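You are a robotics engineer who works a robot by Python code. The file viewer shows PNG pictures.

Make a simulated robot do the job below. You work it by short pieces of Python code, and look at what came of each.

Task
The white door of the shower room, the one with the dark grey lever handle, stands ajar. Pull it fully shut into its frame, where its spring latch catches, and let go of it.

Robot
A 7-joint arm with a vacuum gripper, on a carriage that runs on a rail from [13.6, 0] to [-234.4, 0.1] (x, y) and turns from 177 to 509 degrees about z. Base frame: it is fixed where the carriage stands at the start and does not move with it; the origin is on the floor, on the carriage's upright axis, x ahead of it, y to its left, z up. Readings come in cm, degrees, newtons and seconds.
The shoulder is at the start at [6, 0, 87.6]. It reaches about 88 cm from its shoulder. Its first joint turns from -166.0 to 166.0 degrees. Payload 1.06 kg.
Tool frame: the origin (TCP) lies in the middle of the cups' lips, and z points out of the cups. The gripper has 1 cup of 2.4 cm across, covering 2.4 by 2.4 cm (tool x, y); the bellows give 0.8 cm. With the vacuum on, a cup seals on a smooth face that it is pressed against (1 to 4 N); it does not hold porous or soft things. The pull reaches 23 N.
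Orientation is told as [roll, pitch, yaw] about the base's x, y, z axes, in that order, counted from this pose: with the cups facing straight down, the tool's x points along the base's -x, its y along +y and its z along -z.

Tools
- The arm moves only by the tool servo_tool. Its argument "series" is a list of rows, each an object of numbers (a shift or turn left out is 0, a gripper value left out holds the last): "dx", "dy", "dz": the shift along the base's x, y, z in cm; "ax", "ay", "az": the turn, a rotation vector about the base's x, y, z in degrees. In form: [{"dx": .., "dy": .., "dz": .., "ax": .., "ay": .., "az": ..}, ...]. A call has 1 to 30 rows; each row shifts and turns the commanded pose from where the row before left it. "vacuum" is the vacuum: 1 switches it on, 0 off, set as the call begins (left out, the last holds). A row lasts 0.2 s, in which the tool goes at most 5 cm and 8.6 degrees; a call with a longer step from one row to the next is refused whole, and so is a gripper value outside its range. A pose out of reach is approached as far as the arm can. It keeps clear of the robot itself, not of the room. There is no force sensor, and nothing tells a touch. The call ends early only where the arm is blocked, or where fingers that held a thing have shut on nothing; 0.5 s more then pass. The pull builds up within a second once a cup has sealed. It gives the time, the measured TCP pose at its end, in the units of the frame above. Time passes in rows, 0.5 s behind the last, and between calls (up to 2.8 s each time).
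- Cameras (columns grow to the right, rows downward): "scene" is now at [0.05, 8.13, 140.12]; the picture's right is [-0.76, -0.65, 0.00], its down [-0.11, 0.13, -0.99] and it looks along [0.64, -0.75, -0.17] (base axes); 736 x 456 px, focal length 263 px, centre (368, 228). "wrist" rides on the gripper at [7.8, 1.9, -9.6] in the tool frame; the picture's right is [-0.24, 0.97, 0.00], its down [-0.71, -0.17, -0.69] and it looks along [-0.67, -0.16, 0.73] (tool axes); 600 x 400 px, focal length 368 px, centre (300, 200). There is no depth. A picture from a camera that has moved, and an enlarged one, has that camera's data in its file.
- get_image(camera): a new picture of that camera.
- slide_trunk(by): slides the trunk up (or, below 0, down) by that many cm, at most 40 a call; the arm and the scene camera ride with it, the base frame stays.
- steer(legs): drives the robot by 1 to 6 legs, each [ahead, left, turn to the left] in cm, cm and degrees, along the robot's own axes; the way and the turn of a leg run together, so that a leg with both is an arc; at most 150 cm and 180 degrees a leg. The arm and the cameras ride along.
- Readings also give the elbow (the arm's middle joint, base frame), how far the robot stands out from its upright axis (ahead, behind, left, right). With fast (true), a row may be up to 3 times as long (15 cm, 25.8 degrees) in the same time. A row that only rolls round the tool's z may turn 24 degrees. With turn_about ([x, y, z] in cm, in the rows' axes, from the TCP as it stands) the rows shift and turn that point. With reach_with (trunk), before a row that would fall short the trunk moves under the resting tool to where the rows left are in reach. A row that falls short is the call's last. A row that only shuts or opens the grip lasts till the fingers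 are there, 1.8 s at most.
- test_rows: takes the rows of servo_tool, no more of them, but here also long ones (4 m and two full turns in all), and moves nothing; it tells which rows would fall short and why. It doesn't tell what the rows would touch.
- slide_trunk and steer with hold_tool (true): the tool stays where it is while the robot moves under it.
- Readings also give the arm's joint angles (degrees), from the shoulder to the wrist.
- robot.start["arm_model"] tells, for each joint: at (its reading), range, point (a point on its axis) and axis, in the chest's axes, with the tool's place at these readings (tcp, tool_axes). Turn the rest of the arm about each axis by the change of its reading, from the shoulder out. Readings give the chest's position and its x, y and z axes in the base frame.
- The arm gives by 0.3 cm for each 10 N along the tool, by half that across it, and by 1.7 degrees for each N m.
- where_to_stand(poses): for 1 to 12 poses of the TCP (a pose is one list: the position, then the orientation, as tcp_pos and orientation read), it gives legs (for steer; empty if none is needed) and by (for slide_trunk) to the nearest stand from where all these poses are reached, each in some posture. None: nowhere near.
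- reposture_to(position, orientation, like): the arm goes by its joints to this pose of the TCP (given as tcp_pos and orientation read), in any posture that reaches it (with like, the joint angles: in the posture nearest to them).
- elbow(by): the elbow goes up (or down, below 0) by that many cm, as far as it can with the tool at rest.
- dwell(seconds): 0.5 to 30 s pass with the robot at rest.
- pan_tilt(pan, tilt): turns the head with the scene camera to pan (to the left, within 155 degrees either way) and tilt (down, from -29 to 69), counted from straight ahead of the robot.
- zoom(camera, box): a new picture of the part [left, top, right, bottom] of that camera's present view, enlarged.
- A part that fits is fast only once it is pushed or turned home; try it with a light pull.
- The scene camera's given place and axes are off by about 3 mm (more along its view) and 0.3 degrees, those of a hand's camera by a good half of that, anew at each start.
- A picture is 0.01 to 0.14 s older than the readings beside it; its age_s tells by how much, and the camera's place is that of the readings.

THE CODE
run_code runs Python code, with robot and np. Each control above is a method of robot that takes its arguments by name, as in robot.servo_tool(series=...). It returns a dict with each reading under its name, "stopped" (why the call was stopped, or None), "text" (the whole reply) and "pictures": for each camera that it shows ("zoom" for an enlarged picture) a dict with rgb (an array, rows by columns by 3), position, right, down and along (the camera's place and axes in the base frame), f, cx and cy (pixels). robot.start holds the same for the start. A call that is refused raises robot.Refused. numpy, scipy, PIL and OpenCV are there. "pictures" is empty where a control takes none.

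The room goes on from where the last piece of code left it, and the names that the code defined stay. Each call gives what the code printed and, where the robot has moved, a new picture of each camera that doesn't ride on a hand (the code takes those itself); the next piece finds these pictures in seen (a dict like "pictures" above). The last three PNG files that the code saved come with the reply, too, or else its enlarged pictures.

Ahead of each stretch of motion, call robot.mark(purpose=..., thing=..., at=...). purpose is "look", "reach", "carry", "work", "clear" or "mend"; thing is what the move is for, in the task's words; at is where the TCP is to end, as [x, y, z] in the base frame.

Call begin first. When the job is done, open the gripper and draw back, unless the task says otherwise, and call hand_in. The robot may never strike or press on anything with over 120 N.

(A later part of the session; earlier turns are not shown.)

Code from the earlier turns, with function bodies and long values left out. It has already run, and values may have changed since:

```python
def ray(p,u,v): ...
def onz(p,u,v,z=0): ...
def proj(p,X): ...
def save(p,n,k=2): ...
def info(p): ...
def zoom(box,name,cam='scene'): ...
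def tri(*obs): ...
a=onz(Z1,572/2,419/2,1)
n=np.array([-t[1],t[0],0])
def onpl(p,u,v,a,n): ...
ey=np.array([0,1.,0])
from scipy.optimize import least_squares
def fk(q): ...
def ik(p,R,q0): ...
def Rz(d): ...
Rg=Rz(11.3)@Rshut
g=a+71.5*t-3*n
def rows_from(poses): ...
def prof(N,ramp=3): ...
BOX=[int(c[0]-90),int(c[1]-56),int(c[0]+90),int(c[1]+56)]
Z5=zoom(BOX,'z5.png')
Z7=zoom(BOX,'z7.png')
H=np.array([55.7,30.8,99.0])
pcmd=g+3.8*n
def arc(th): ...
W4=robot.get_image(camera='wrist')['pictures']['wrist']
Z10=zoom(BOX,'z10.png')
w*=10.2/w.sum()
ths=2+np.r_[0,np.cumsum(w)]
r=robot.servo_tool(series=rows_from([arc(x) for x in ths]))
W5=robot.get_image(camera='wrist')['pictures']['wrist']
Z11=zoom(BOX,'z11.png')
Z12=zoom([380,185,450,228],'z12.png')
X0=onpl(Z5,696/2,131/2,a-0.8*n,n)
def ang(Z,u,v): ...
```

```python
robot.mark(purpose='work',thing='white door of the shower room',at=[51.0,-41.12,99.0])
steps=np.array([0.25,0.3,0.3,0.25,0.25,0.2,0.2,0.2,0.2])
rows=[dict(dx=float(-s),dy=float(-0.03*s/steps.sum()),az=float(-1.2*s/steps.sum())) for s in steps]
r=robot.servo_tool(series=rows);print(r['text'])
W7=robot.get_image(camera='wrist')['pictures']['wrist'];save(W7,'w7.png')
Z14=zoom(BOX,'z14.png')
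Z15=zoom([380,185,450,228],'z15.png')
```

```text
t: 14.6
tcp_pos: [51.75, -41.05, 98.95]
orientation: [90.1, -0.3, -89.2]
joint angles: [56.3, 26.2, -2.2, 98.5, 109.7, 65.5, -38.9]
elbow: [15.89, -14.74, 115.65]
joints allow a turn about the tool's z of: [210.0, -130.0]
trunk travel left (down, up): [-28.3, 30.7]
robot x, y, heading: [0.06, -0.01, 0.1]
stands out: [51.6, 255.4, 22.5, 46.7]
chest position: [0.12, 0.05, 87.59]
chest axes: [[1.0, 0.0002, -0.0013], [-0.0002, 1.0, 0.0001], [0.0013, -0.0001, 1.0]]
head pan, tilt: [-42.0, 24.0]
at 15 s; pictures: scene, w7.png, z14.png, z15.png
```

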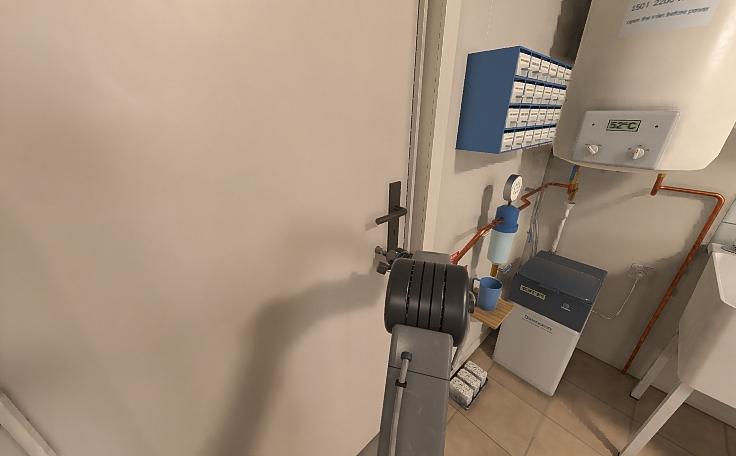

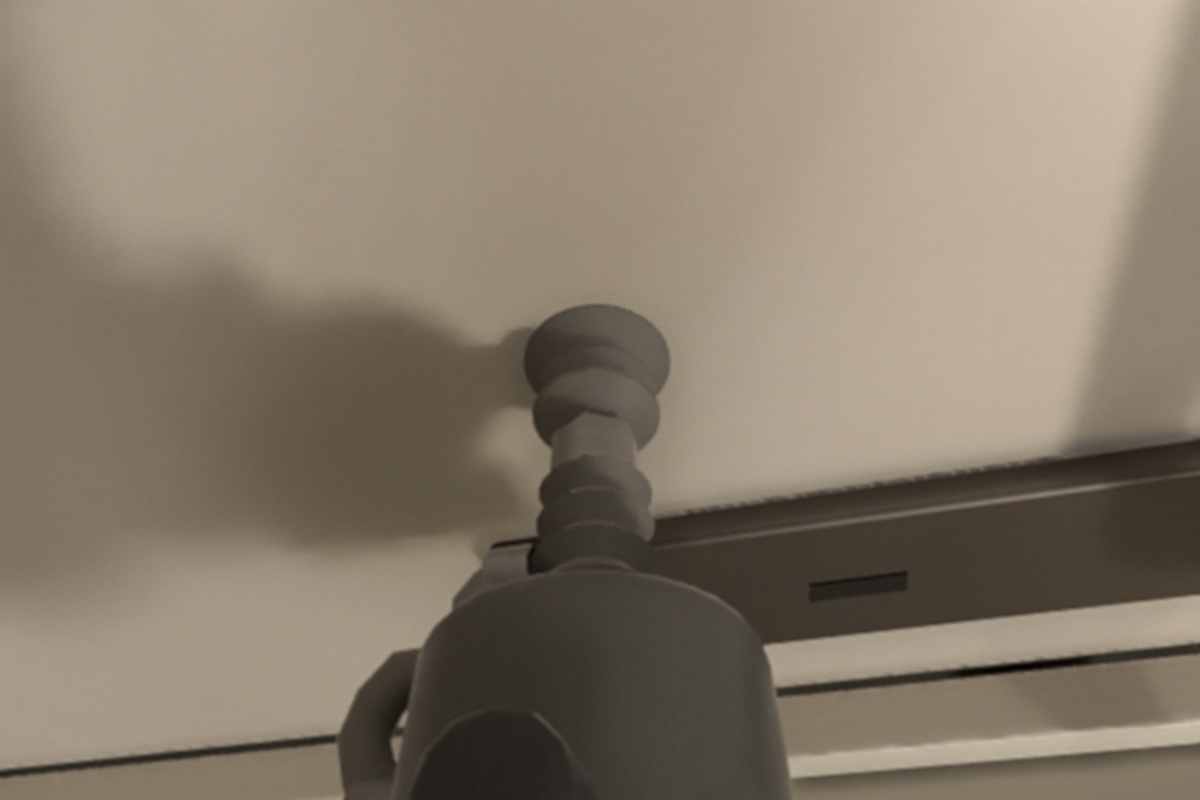

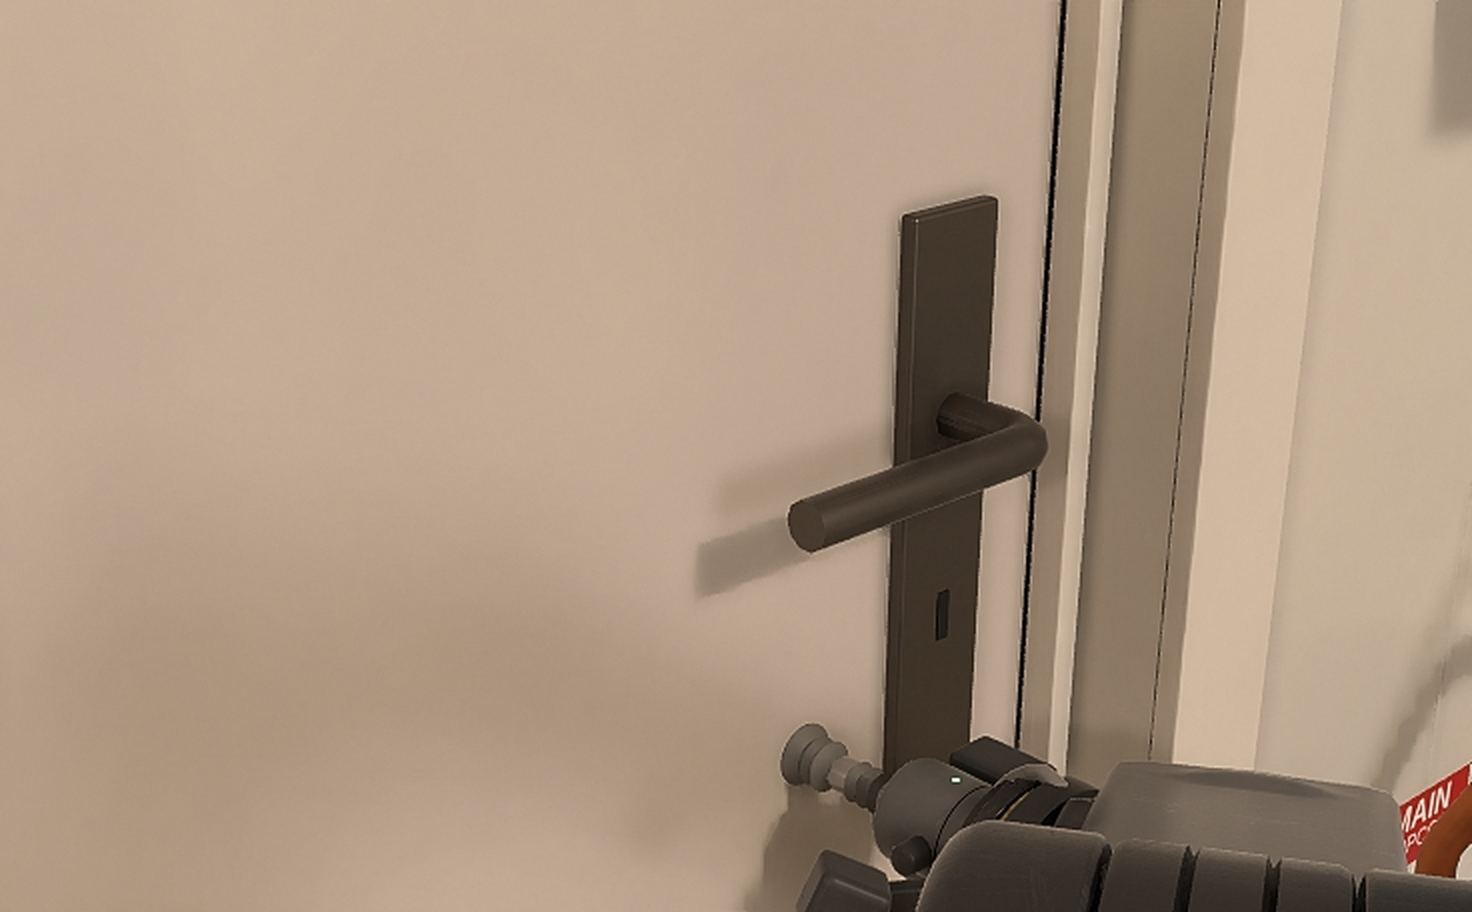

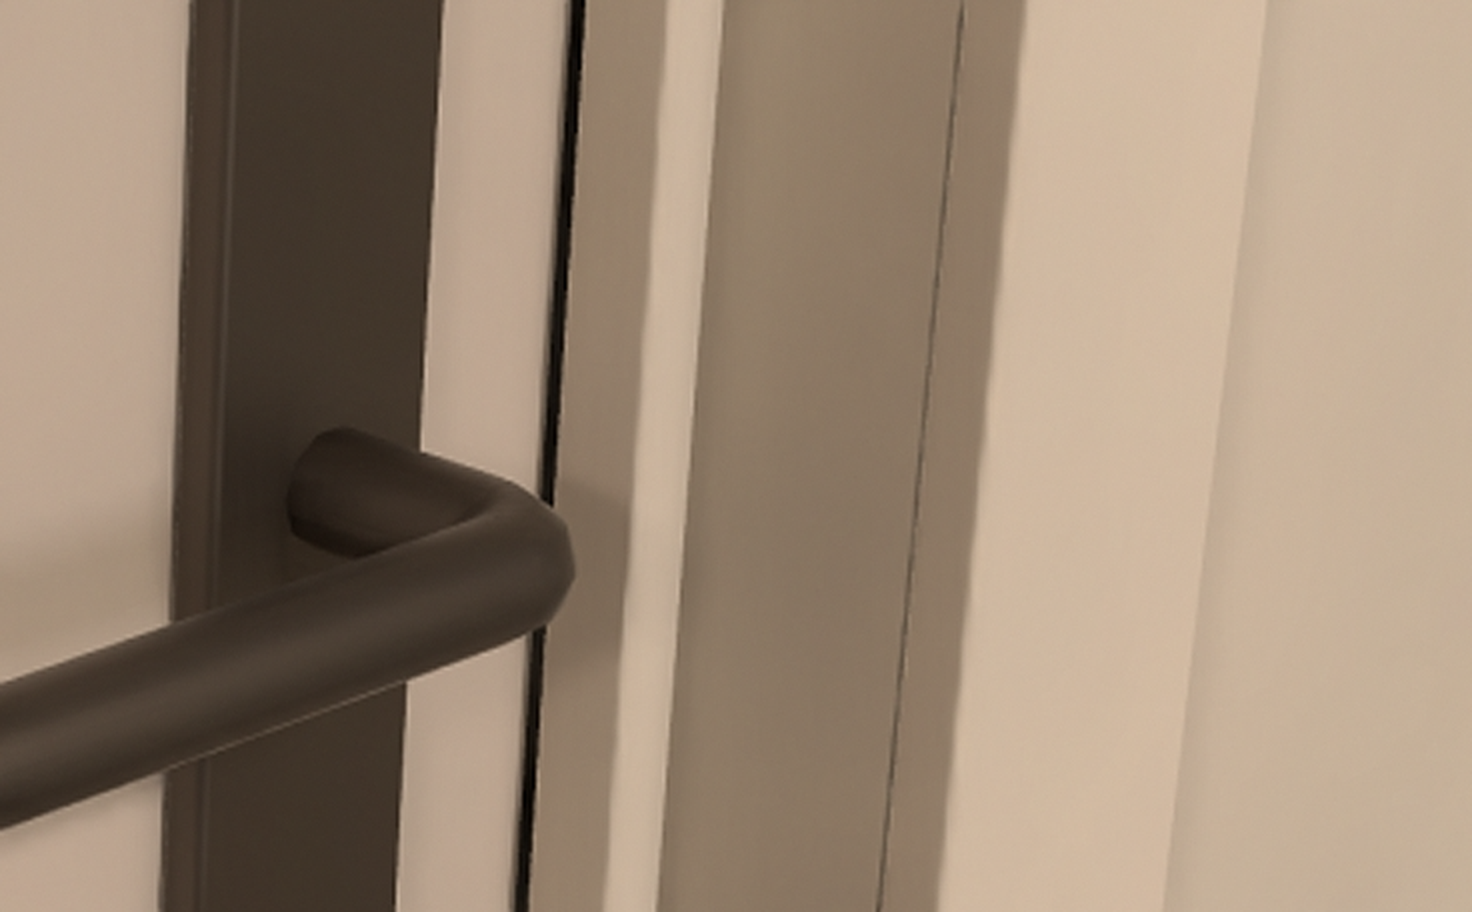

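```python
A=ang(Z14,997,197);print(A,H+Rz(A-11.35)@(g+3*n-H))
W8=robot.get_image(camera='wrist')['pictures']['wrist'];save(W8,'w8.png');info(W8);info(W7)
ZW2=zoom([380,270,600,400],'zw2.png','wrist');info(ZW2)
Z16=zoom([330,412,402,456],'z16.png');info(Z16)
for nm,Z,ue,us,uf in [('before',Z12,527,581,660),('now',Z15,570,586,668)]:
    print(nm,[onpl(Z,u/2,0,np.array([0,-52.4,0]),ey)[0].round(2) for u in (ue,us,uf)])
```

```text
0.1406380517932433 [ 51.5  -41.18  99.  ]
{'position': array([ 42.12, -33.31, 100.89]), 'right': array([ 0.  , -0.23,  0.97]), 'down': array([-0.67, -0.72, -0.17]), 'along': array([ 0.74, -0.66, -0.16]), 'f': 368.2, 'cx': 300.0, 'cy': 200.0, 'age_s': 0.024}
{'position': array([ 42.12, -33.31, 100.89]), 'right': array([ 0.  , -0.23,  0.97]), 'down': array([-0.67, -0.72, -0.17]), 'along': array([ 0.74, -0.66, -0.16]), 'f': 368.2, 'cx': 300.0, 'cy': 200.0, 'age_s': 0.024}
{'position': array([ 42.12, -33.31, 100.89]), 'right': array([ 0.  , -0.23,  0.97]), 'down': array([-0.67, -0.72, -0.17]), 'along': array([ 0.74, -0.66, -0.16]), 'f': 1004.2, 'cx': -218.2, 'cy': -145.5, 'age_s': 0.024}
{'position': array([  1.03,   8.99, 137.8 ]), 'right': array([-0.67, -0.74,  0.  ]), 'down': array([-0.3 ,  0.27, -0.91]), 'along': array([ 0.68, -0.61, -0.41]), 'f': 2686.8, 'cx': 388.4, 'cy': -1874.7, 'age_s': 0.029}
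before [np.float64(52.01), np.float64(51.0), np.float64(49.57)]
now [np.float64(51.32), np.float64(51.02), np.float64(49.53)]
at 15 s; pictures: w8.png, zw2.png, z16.png
```

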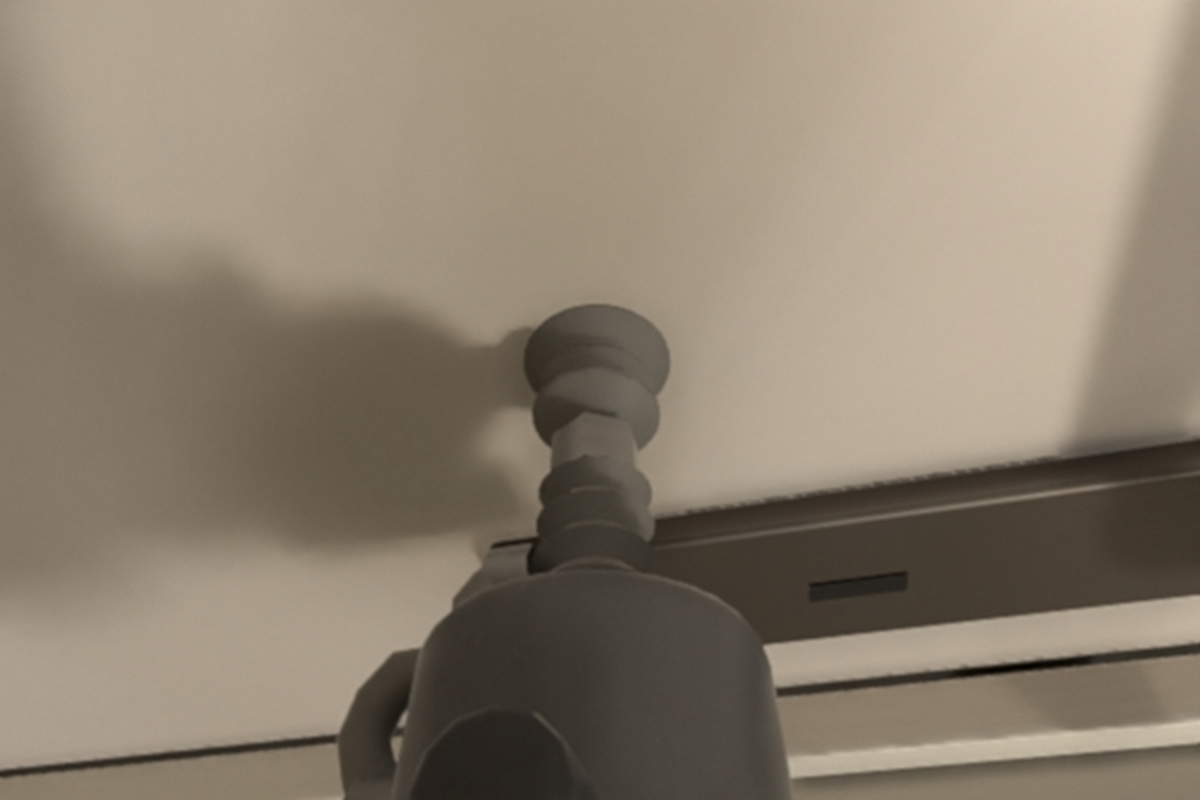

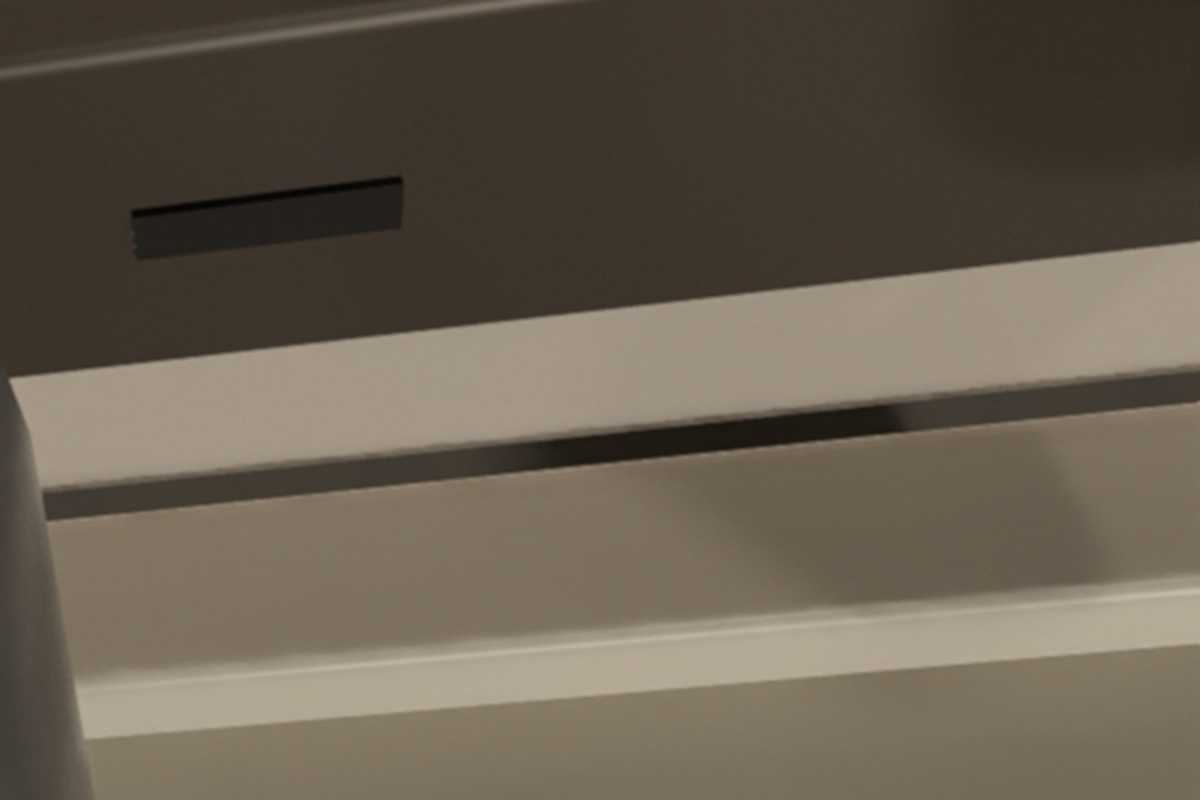

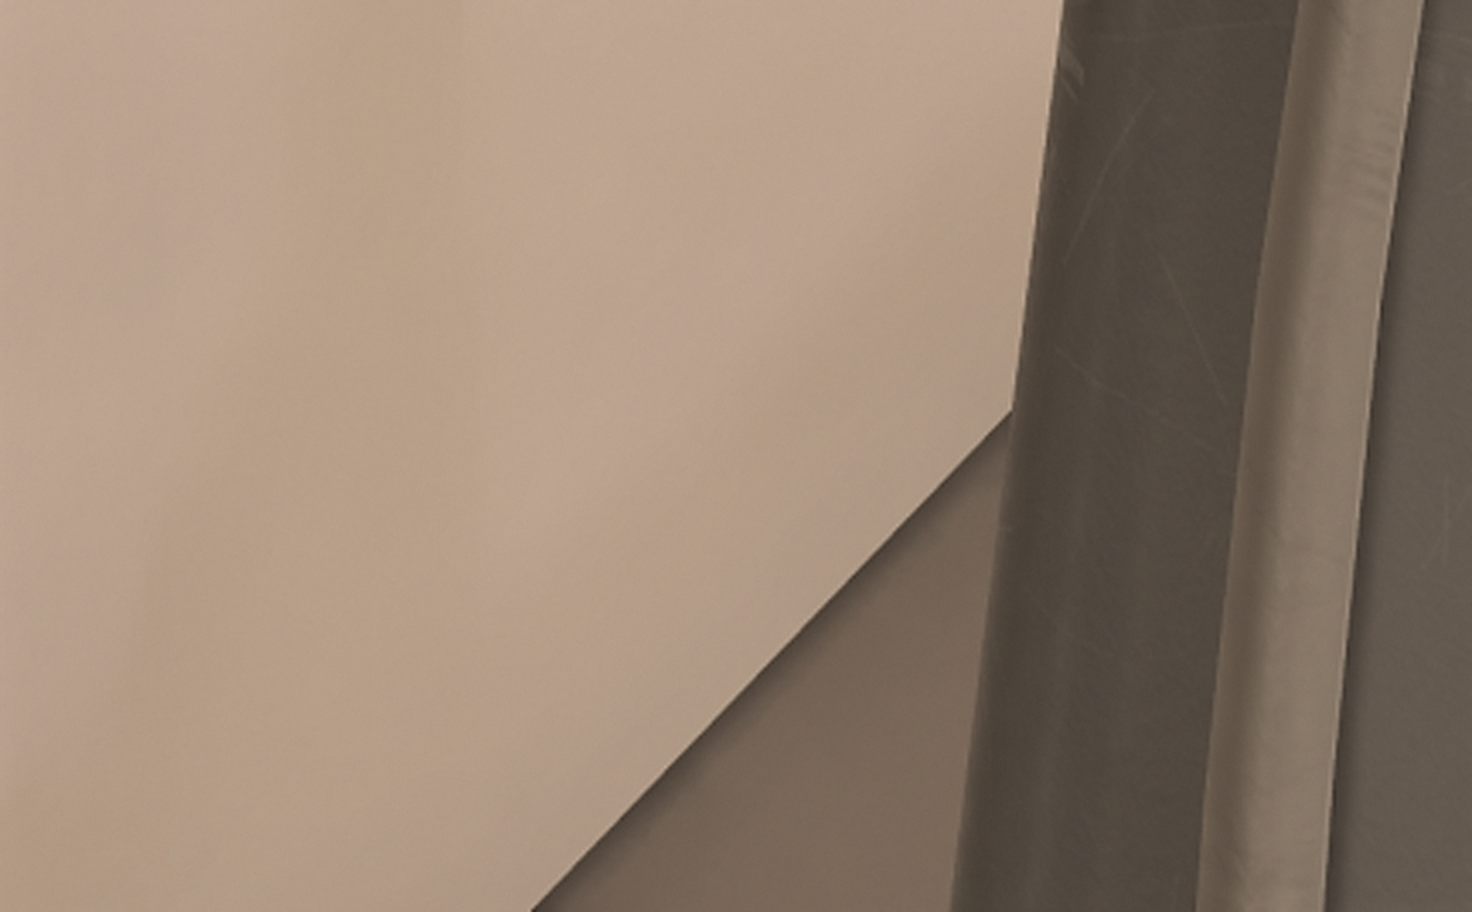

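```python
robot.mark(purpose='work',thing='white door: light check that its spring latch has caught',at=[52.9,-41.12,99.0])
r=robot.servo_tool(series=[dict(dx=s) for s in (0.25,0.35,0.35,0.3,0.25,0.2,0.2)]);print(r['text'])
W9=robot.get_image(camera='wrist')['pictures']['wrist'];save(W9,'w9.png')
Z17=zoom(BOX,'z17.png')
Z18=zoom([380,185,450,228],'z18.png')
```

```text
t: 16.3
tcp_pos: [52.45, -41.12, 98.96]
orientation: [90.1, -0.2, -89.7]
joint angles: [55.5, 27.0, -1.9, 97.3, 110.4, 64.2, -38.9]
elbow: [16.36, -15.29, 115.51]
joints allow a turn about the tool's z of: [210.0, -130.0]
trunk travel left (down, up): [-28.3, 30.7]
robot x, y, heading: [0.04, -0.01, 0.1]
stands out: [52.5, 255.4, 22.6, 46.7]
chest position: [-0.12, -0.01, 87.54]
chest axes: [[1.0, -0.0002, 0.0007], [0.0002, 1.0, -0.0004], [-0.0007, 0.0004, 1.0]]
head pan, tilt: [-42.0, 24.0]
at 16 s; pictures: scene, w9.png, z17.png, z18.png
```

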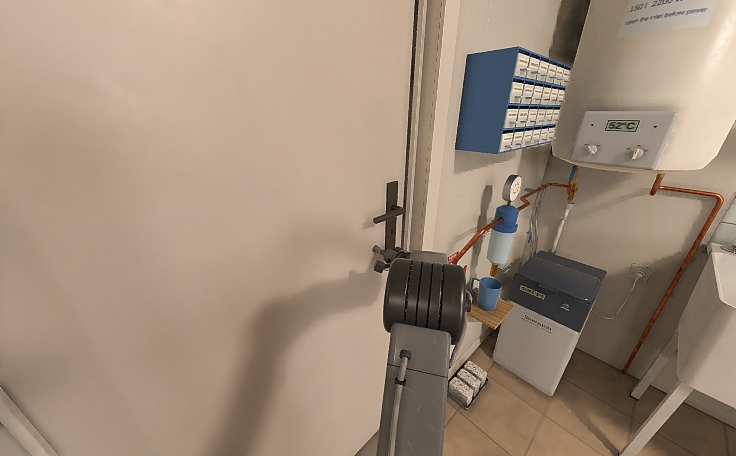

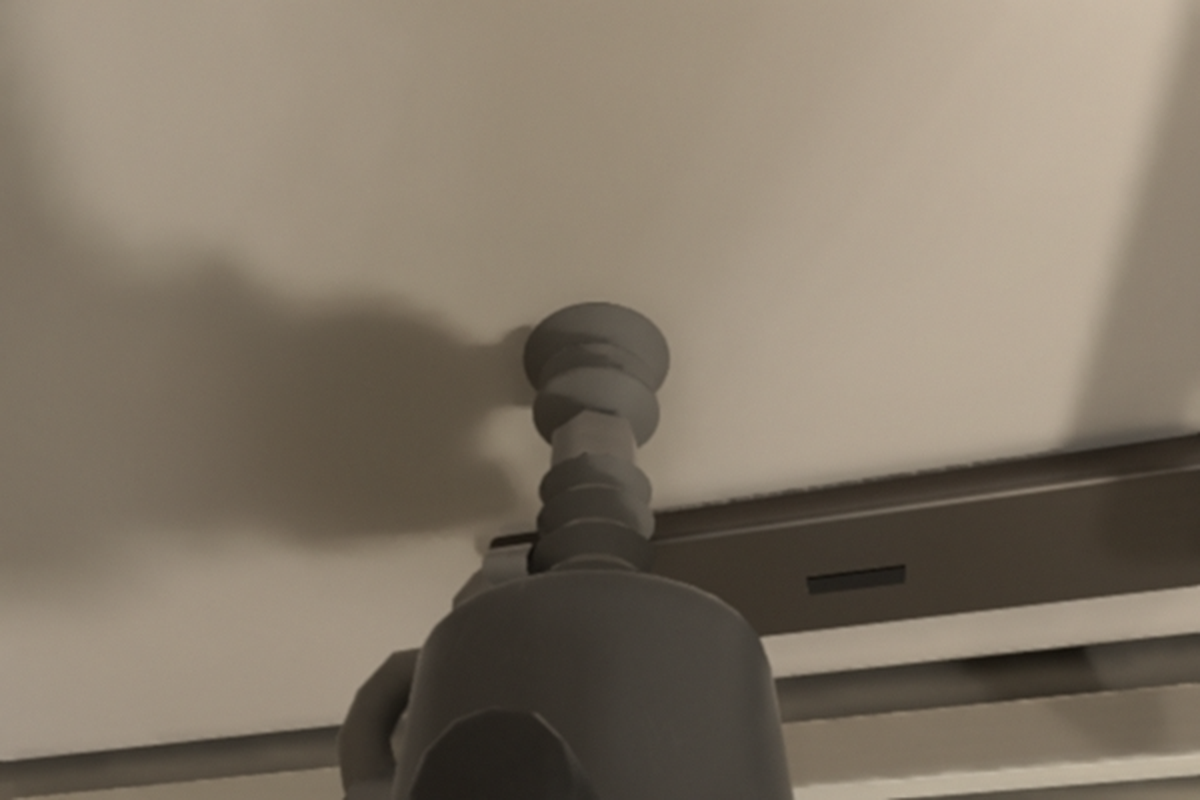

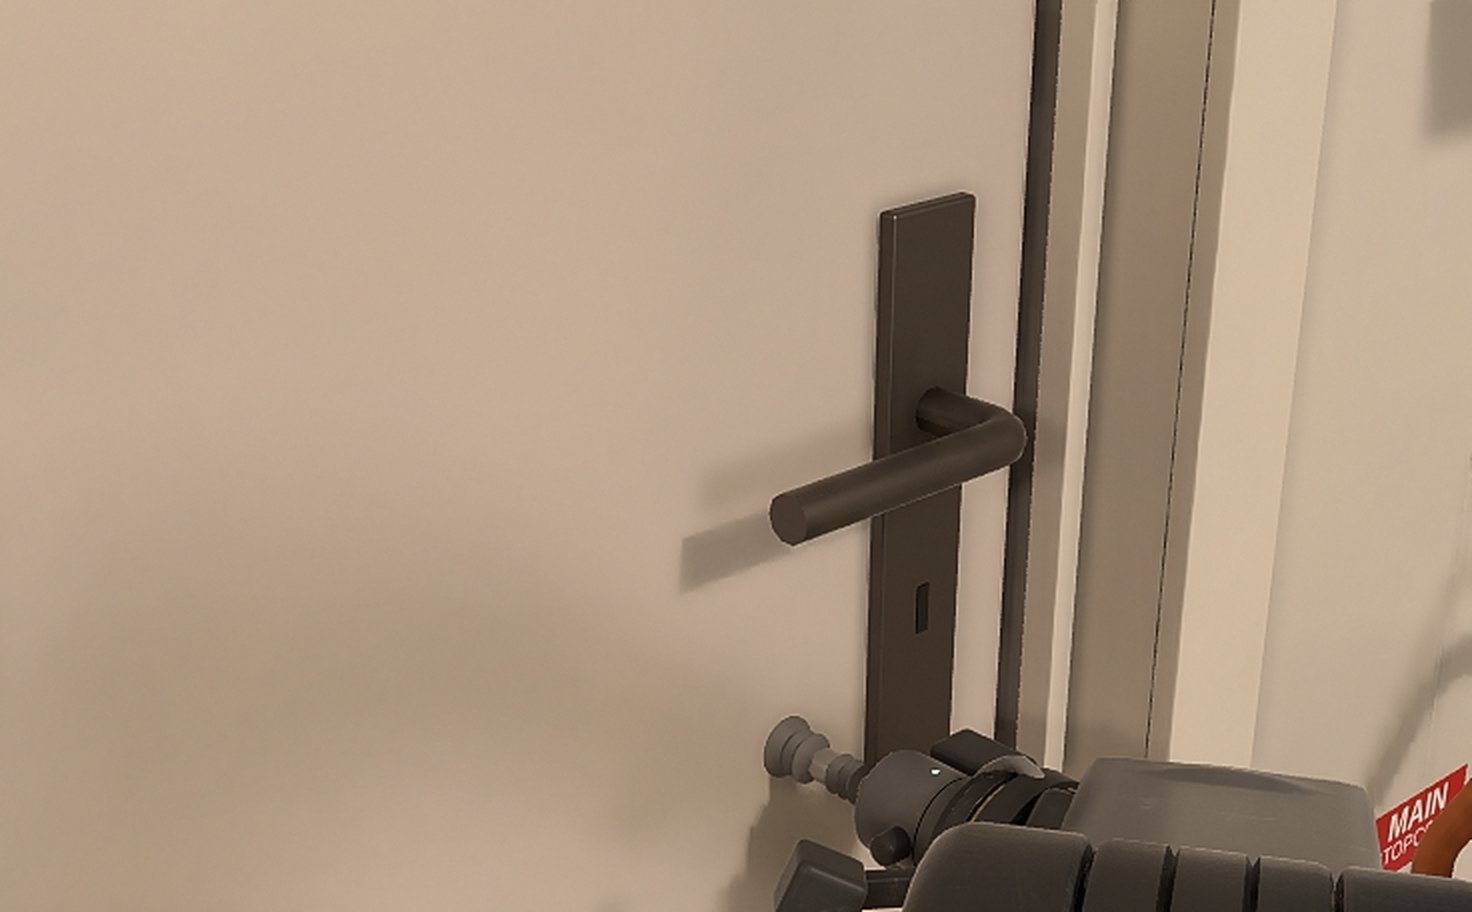

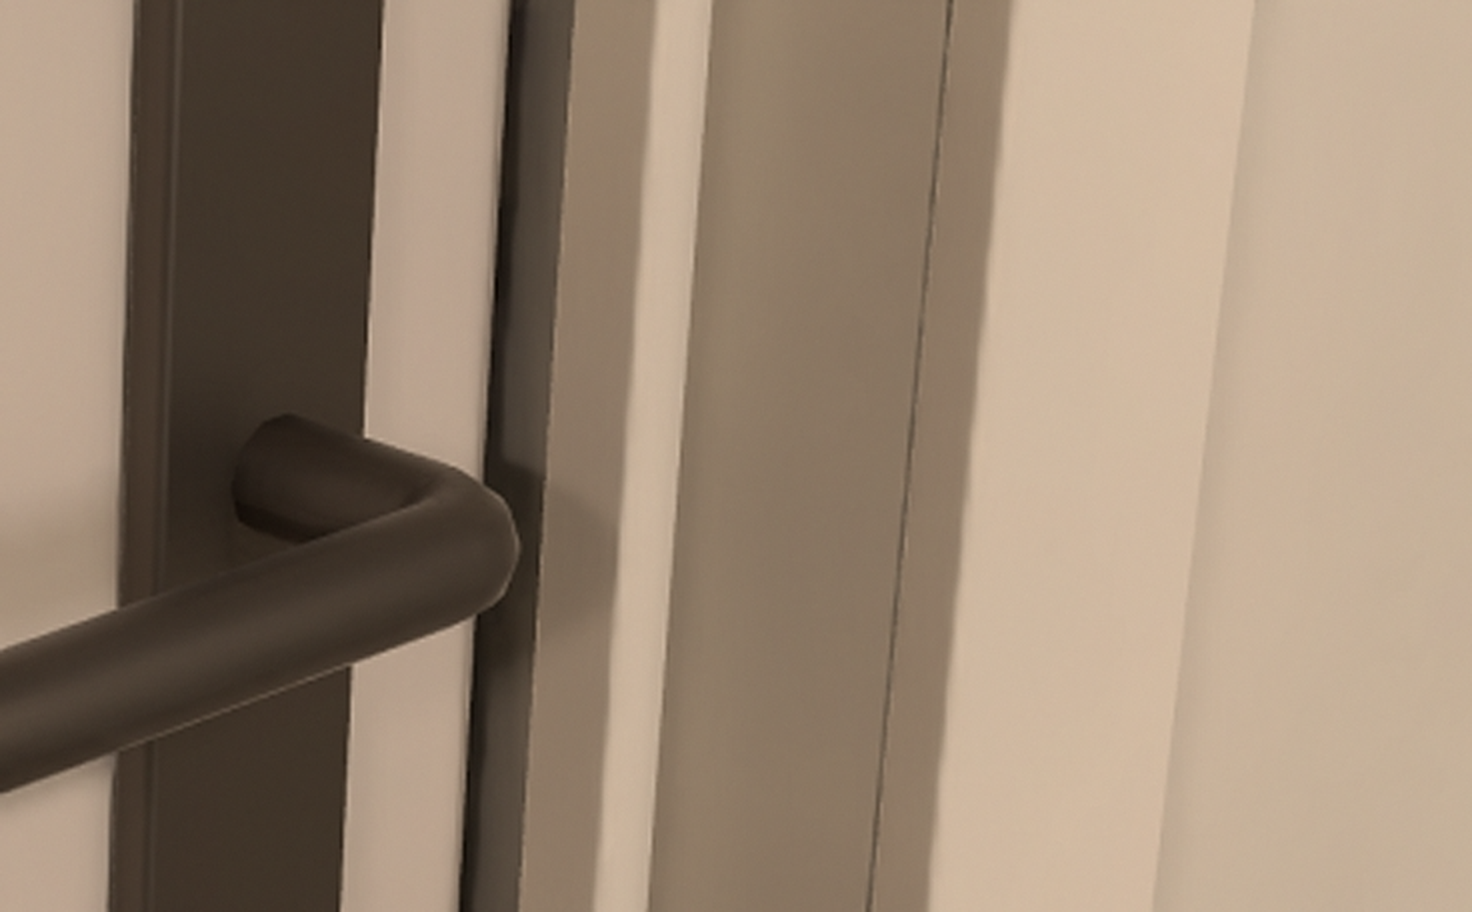

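```python
robot.mark(purpose='work',thing='white door of the shower room',at=[51.65,-41.12,99.0])
r=robot.servo_tool(series=[dict(dx=-s) for s in (0.2,0.3,0.3,0.2,0.15,0.1)]);print(r['text'])
W10=robot.get_image(camera='wrist')['pictures']['wrist'];save(W10,'w10.png')
Z19=zoom([380,185,450,228],'z19.png')
import cv2
def prof_row(Z,v0=2,v1=8): return Z['rgb'][v0:v1].mean(axis=(0,2))
for nm,Z in [('blocked',Z12),('pull',Z15),('push',Z18),('now',Z19)]:
    p=prof_row(Z);d=np.diff(p)
    i=240+np.argmin(d[240:295]);j=280+np.argmax(d[280:300]);k=490+np.argmax(d[490:530])
    cen=lambda i:(np.arange(i-2,i+3)*d[i-2:i+3]).sum()/d[i-2:i+3].sum()
    print(nm,round(cen(i),1),round(cen(j),1),round(cen(k),1),'gap cm',round((cen(j)-cen(i))/26.7,2))
```

```text
t: 17.7
tcp_pos: [51.75, -41.09, 98.9]
orientation: [90.1, -0.2, -89.8]
joint angles: [56.1, 26.1, -2.2, 98.7, 110.2, 65.0, -39.2]
elbow: [15.98, -14.84, 116.11]
joints allow a turn about the tool's z of: [210.0, -130.0]
trunk travel left (down, up): [-28.3, 30.7]
robot x, y, heading: [0.05, -0.01, 0.1]
stands out: [51.6, 255.4, 22.6, 46.6]
chest position: [0.06, -0.06, 87.47]
chest axes: [[1.0, 0.0, -0.0002], [0.0, 1.0, -0.0001], [0.0002, 0.0001, 1.0]]
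head pan, tilt: [-42.0, 24.0]
blocked 261.7 289.0 508.1 gap cm 1.02
pull 284.5 291.4 511.9 gap cm 0.26
push 253.7 286.3 504.5 gap cm 1.22
now 281.0 288.5 508.1 gap cm 0.28
at 18 s; pictures: scene, w10.png, z19.png
```

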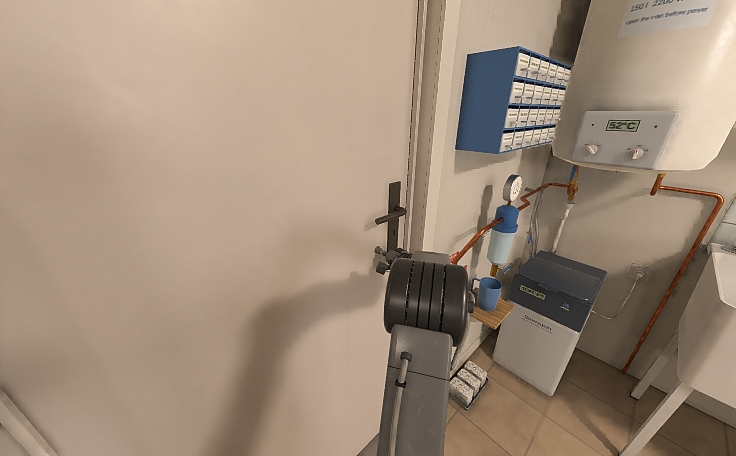

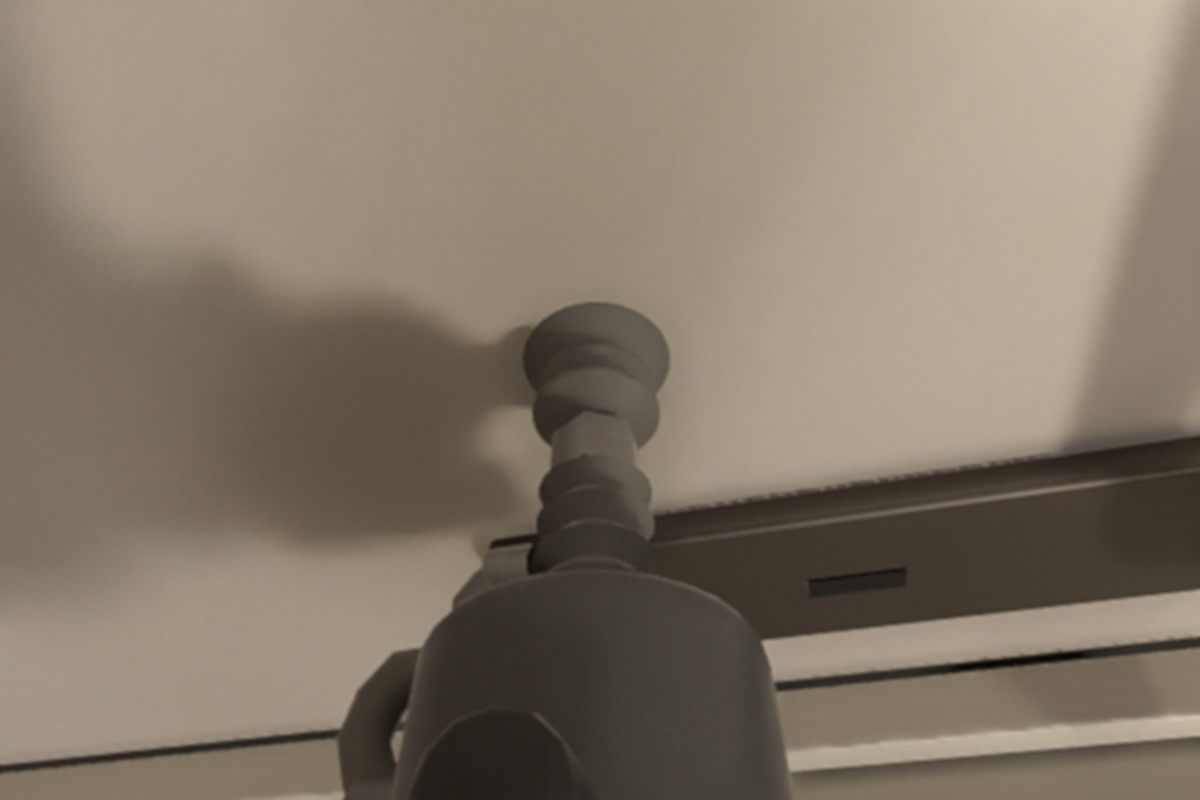

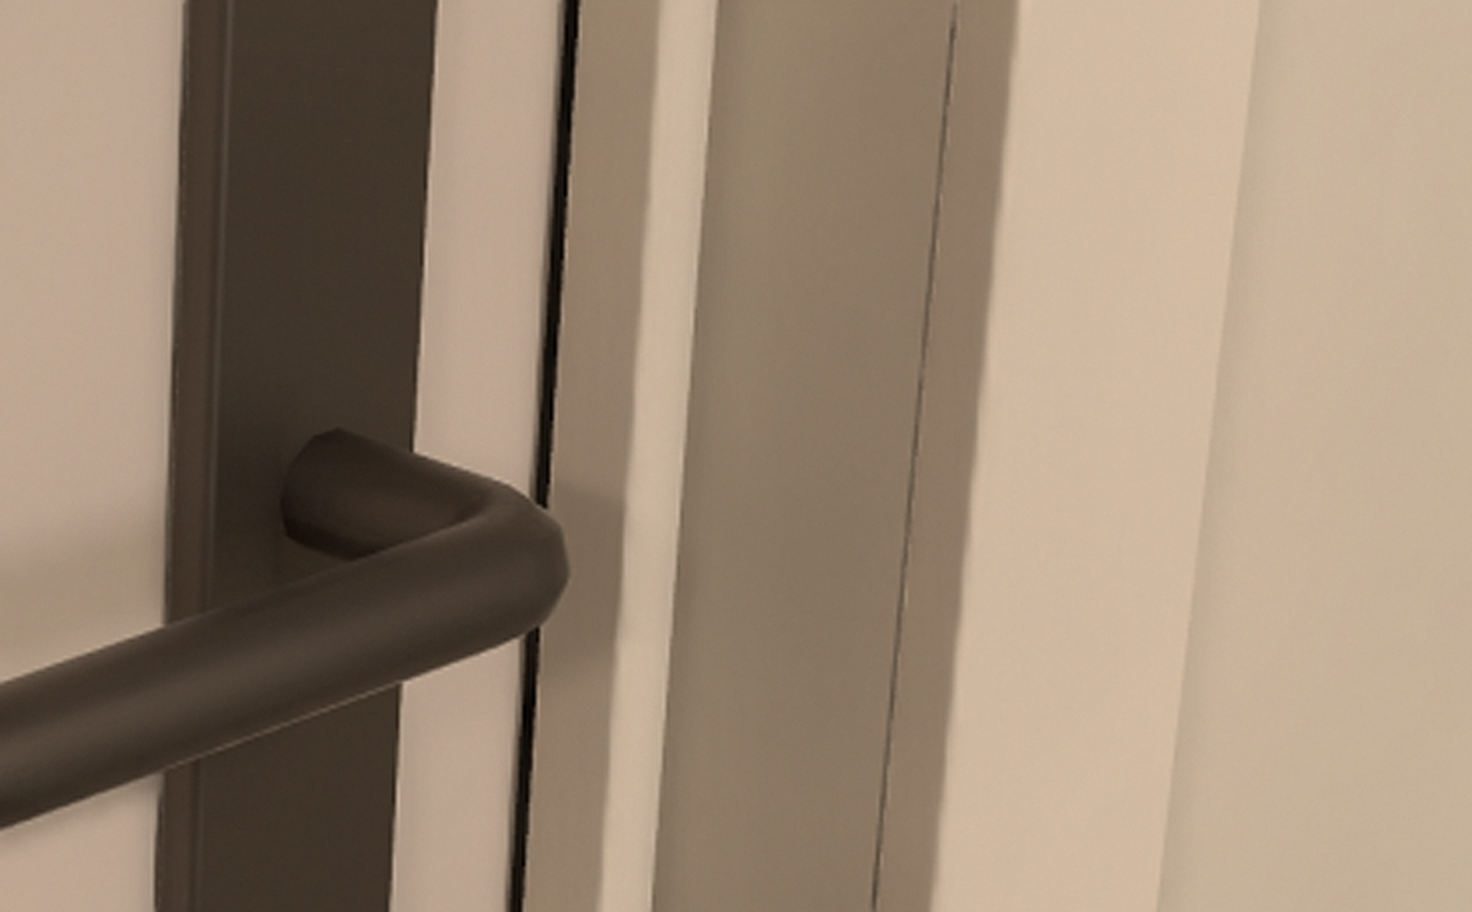

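```python
rows=[dict(dx=0.0)]*3+[dict(dx=-s) for s in (0.2,0.6,1.5,2.5,2.5,2.5,1.5,0.7)]
print(robot.test_rows(series=rows)['text'])
robot.mark(purpose='clear',thing='white door of the shower room',at=[39.65,-41.12,99.0])
r=robot.servo_tool(series=rows,vacuum=0);print(r['text'])
W11=robot.get_image(camera='wrist')['pictures']['wrist'];save(W11,'w11.png')
Z20=zoom([380,185,450,228],'z20.png')
```

```text
every row is in reach
t: 20.7
tcp_pos: [39.59, -41.09, 98.92]
orientation: [90.1, -0.2, -89.9]
joint angles: [64.7, 18.7, -7.9, 110.4, 103.3, 77.9, -40.1]
elbow: [11.78, -12.82, 117.47]
joints allow a turn about the tool's z of: [210.0, -130.0]
trunk travel left (down, up): [-28.3, 30.7]
robot x, y, heading: [0.05, -0.01, 0.1]
stands out: [39.6, 255.4, 22.6, 46.5]
chest position: [0.04, -0.07, 87.47]
chest axes: [[1.0, 0.0, 0.0], [0.0, 1.0, 0.0], [0.0, 0.0, 1.0]]
head pan, tilt: [-42.0, 24.0]
at 21 s; pictures: scene, w11.png, z20.png
```

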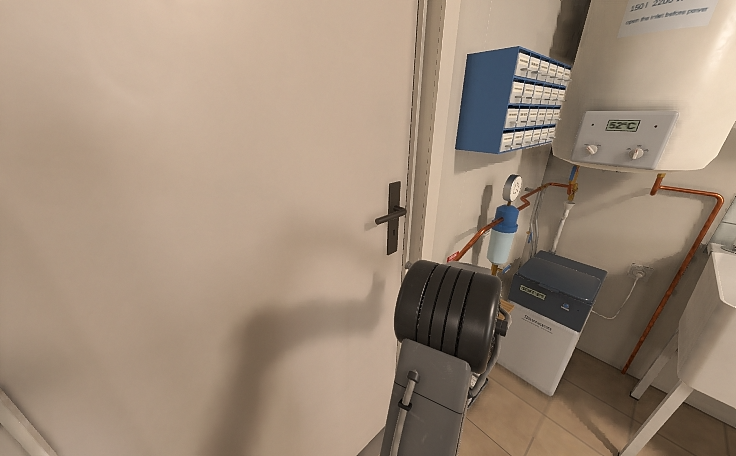

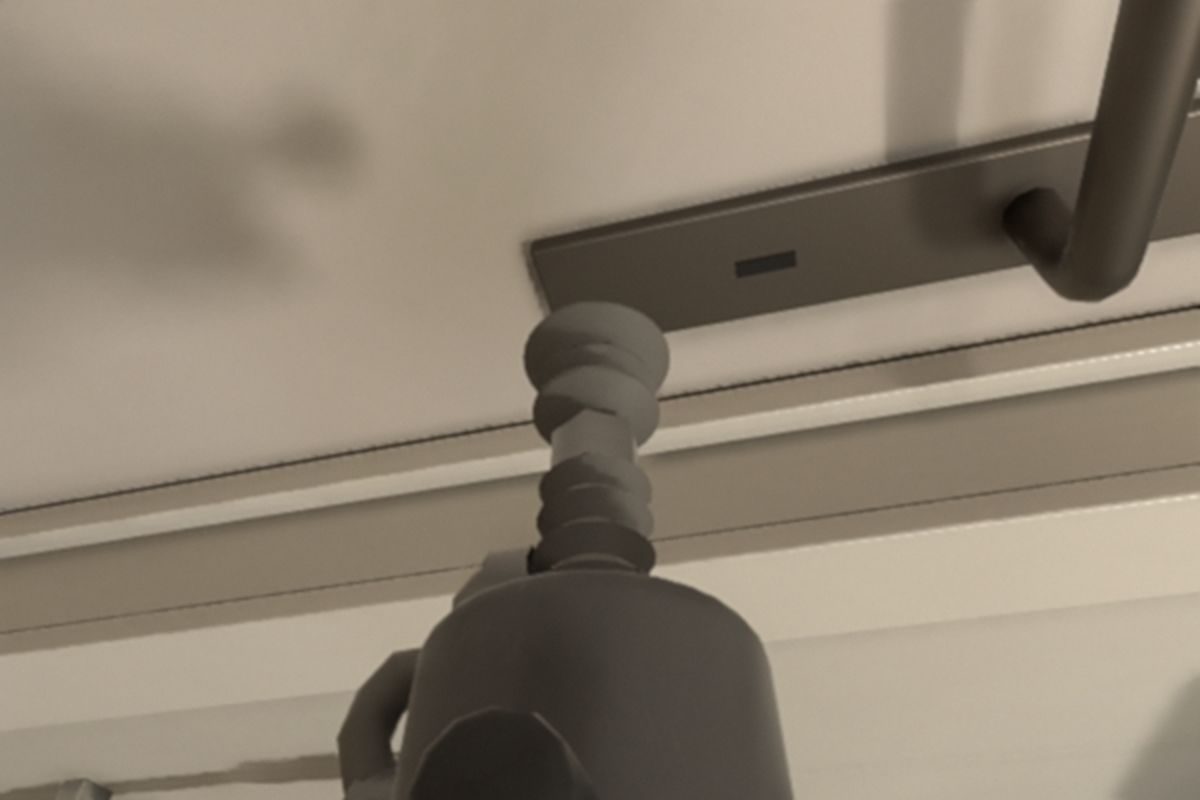

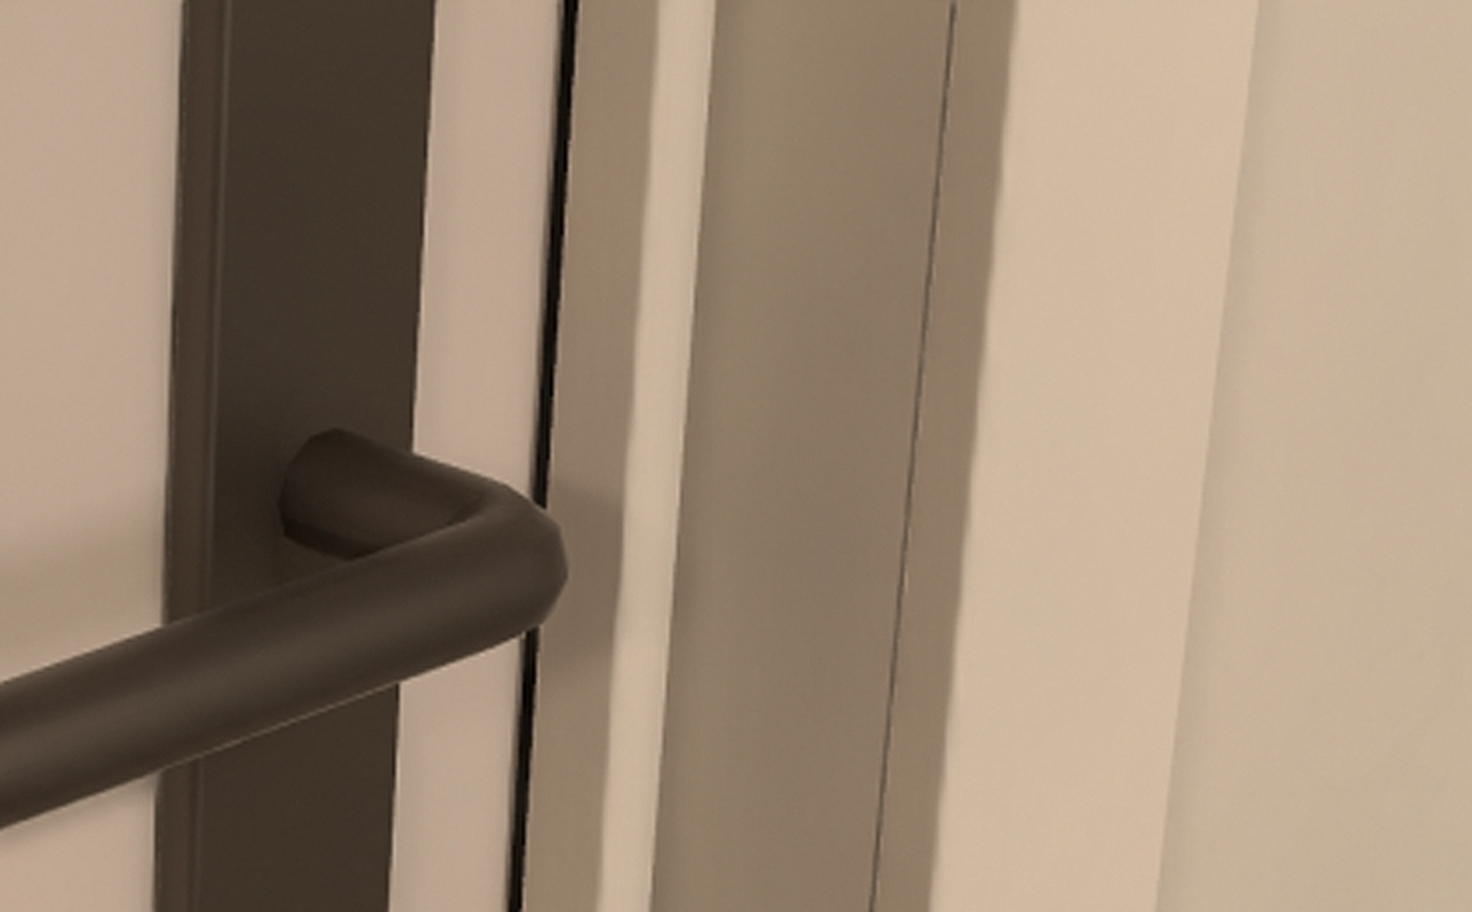

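Request:
hand_in()

```text
Handed in.
```

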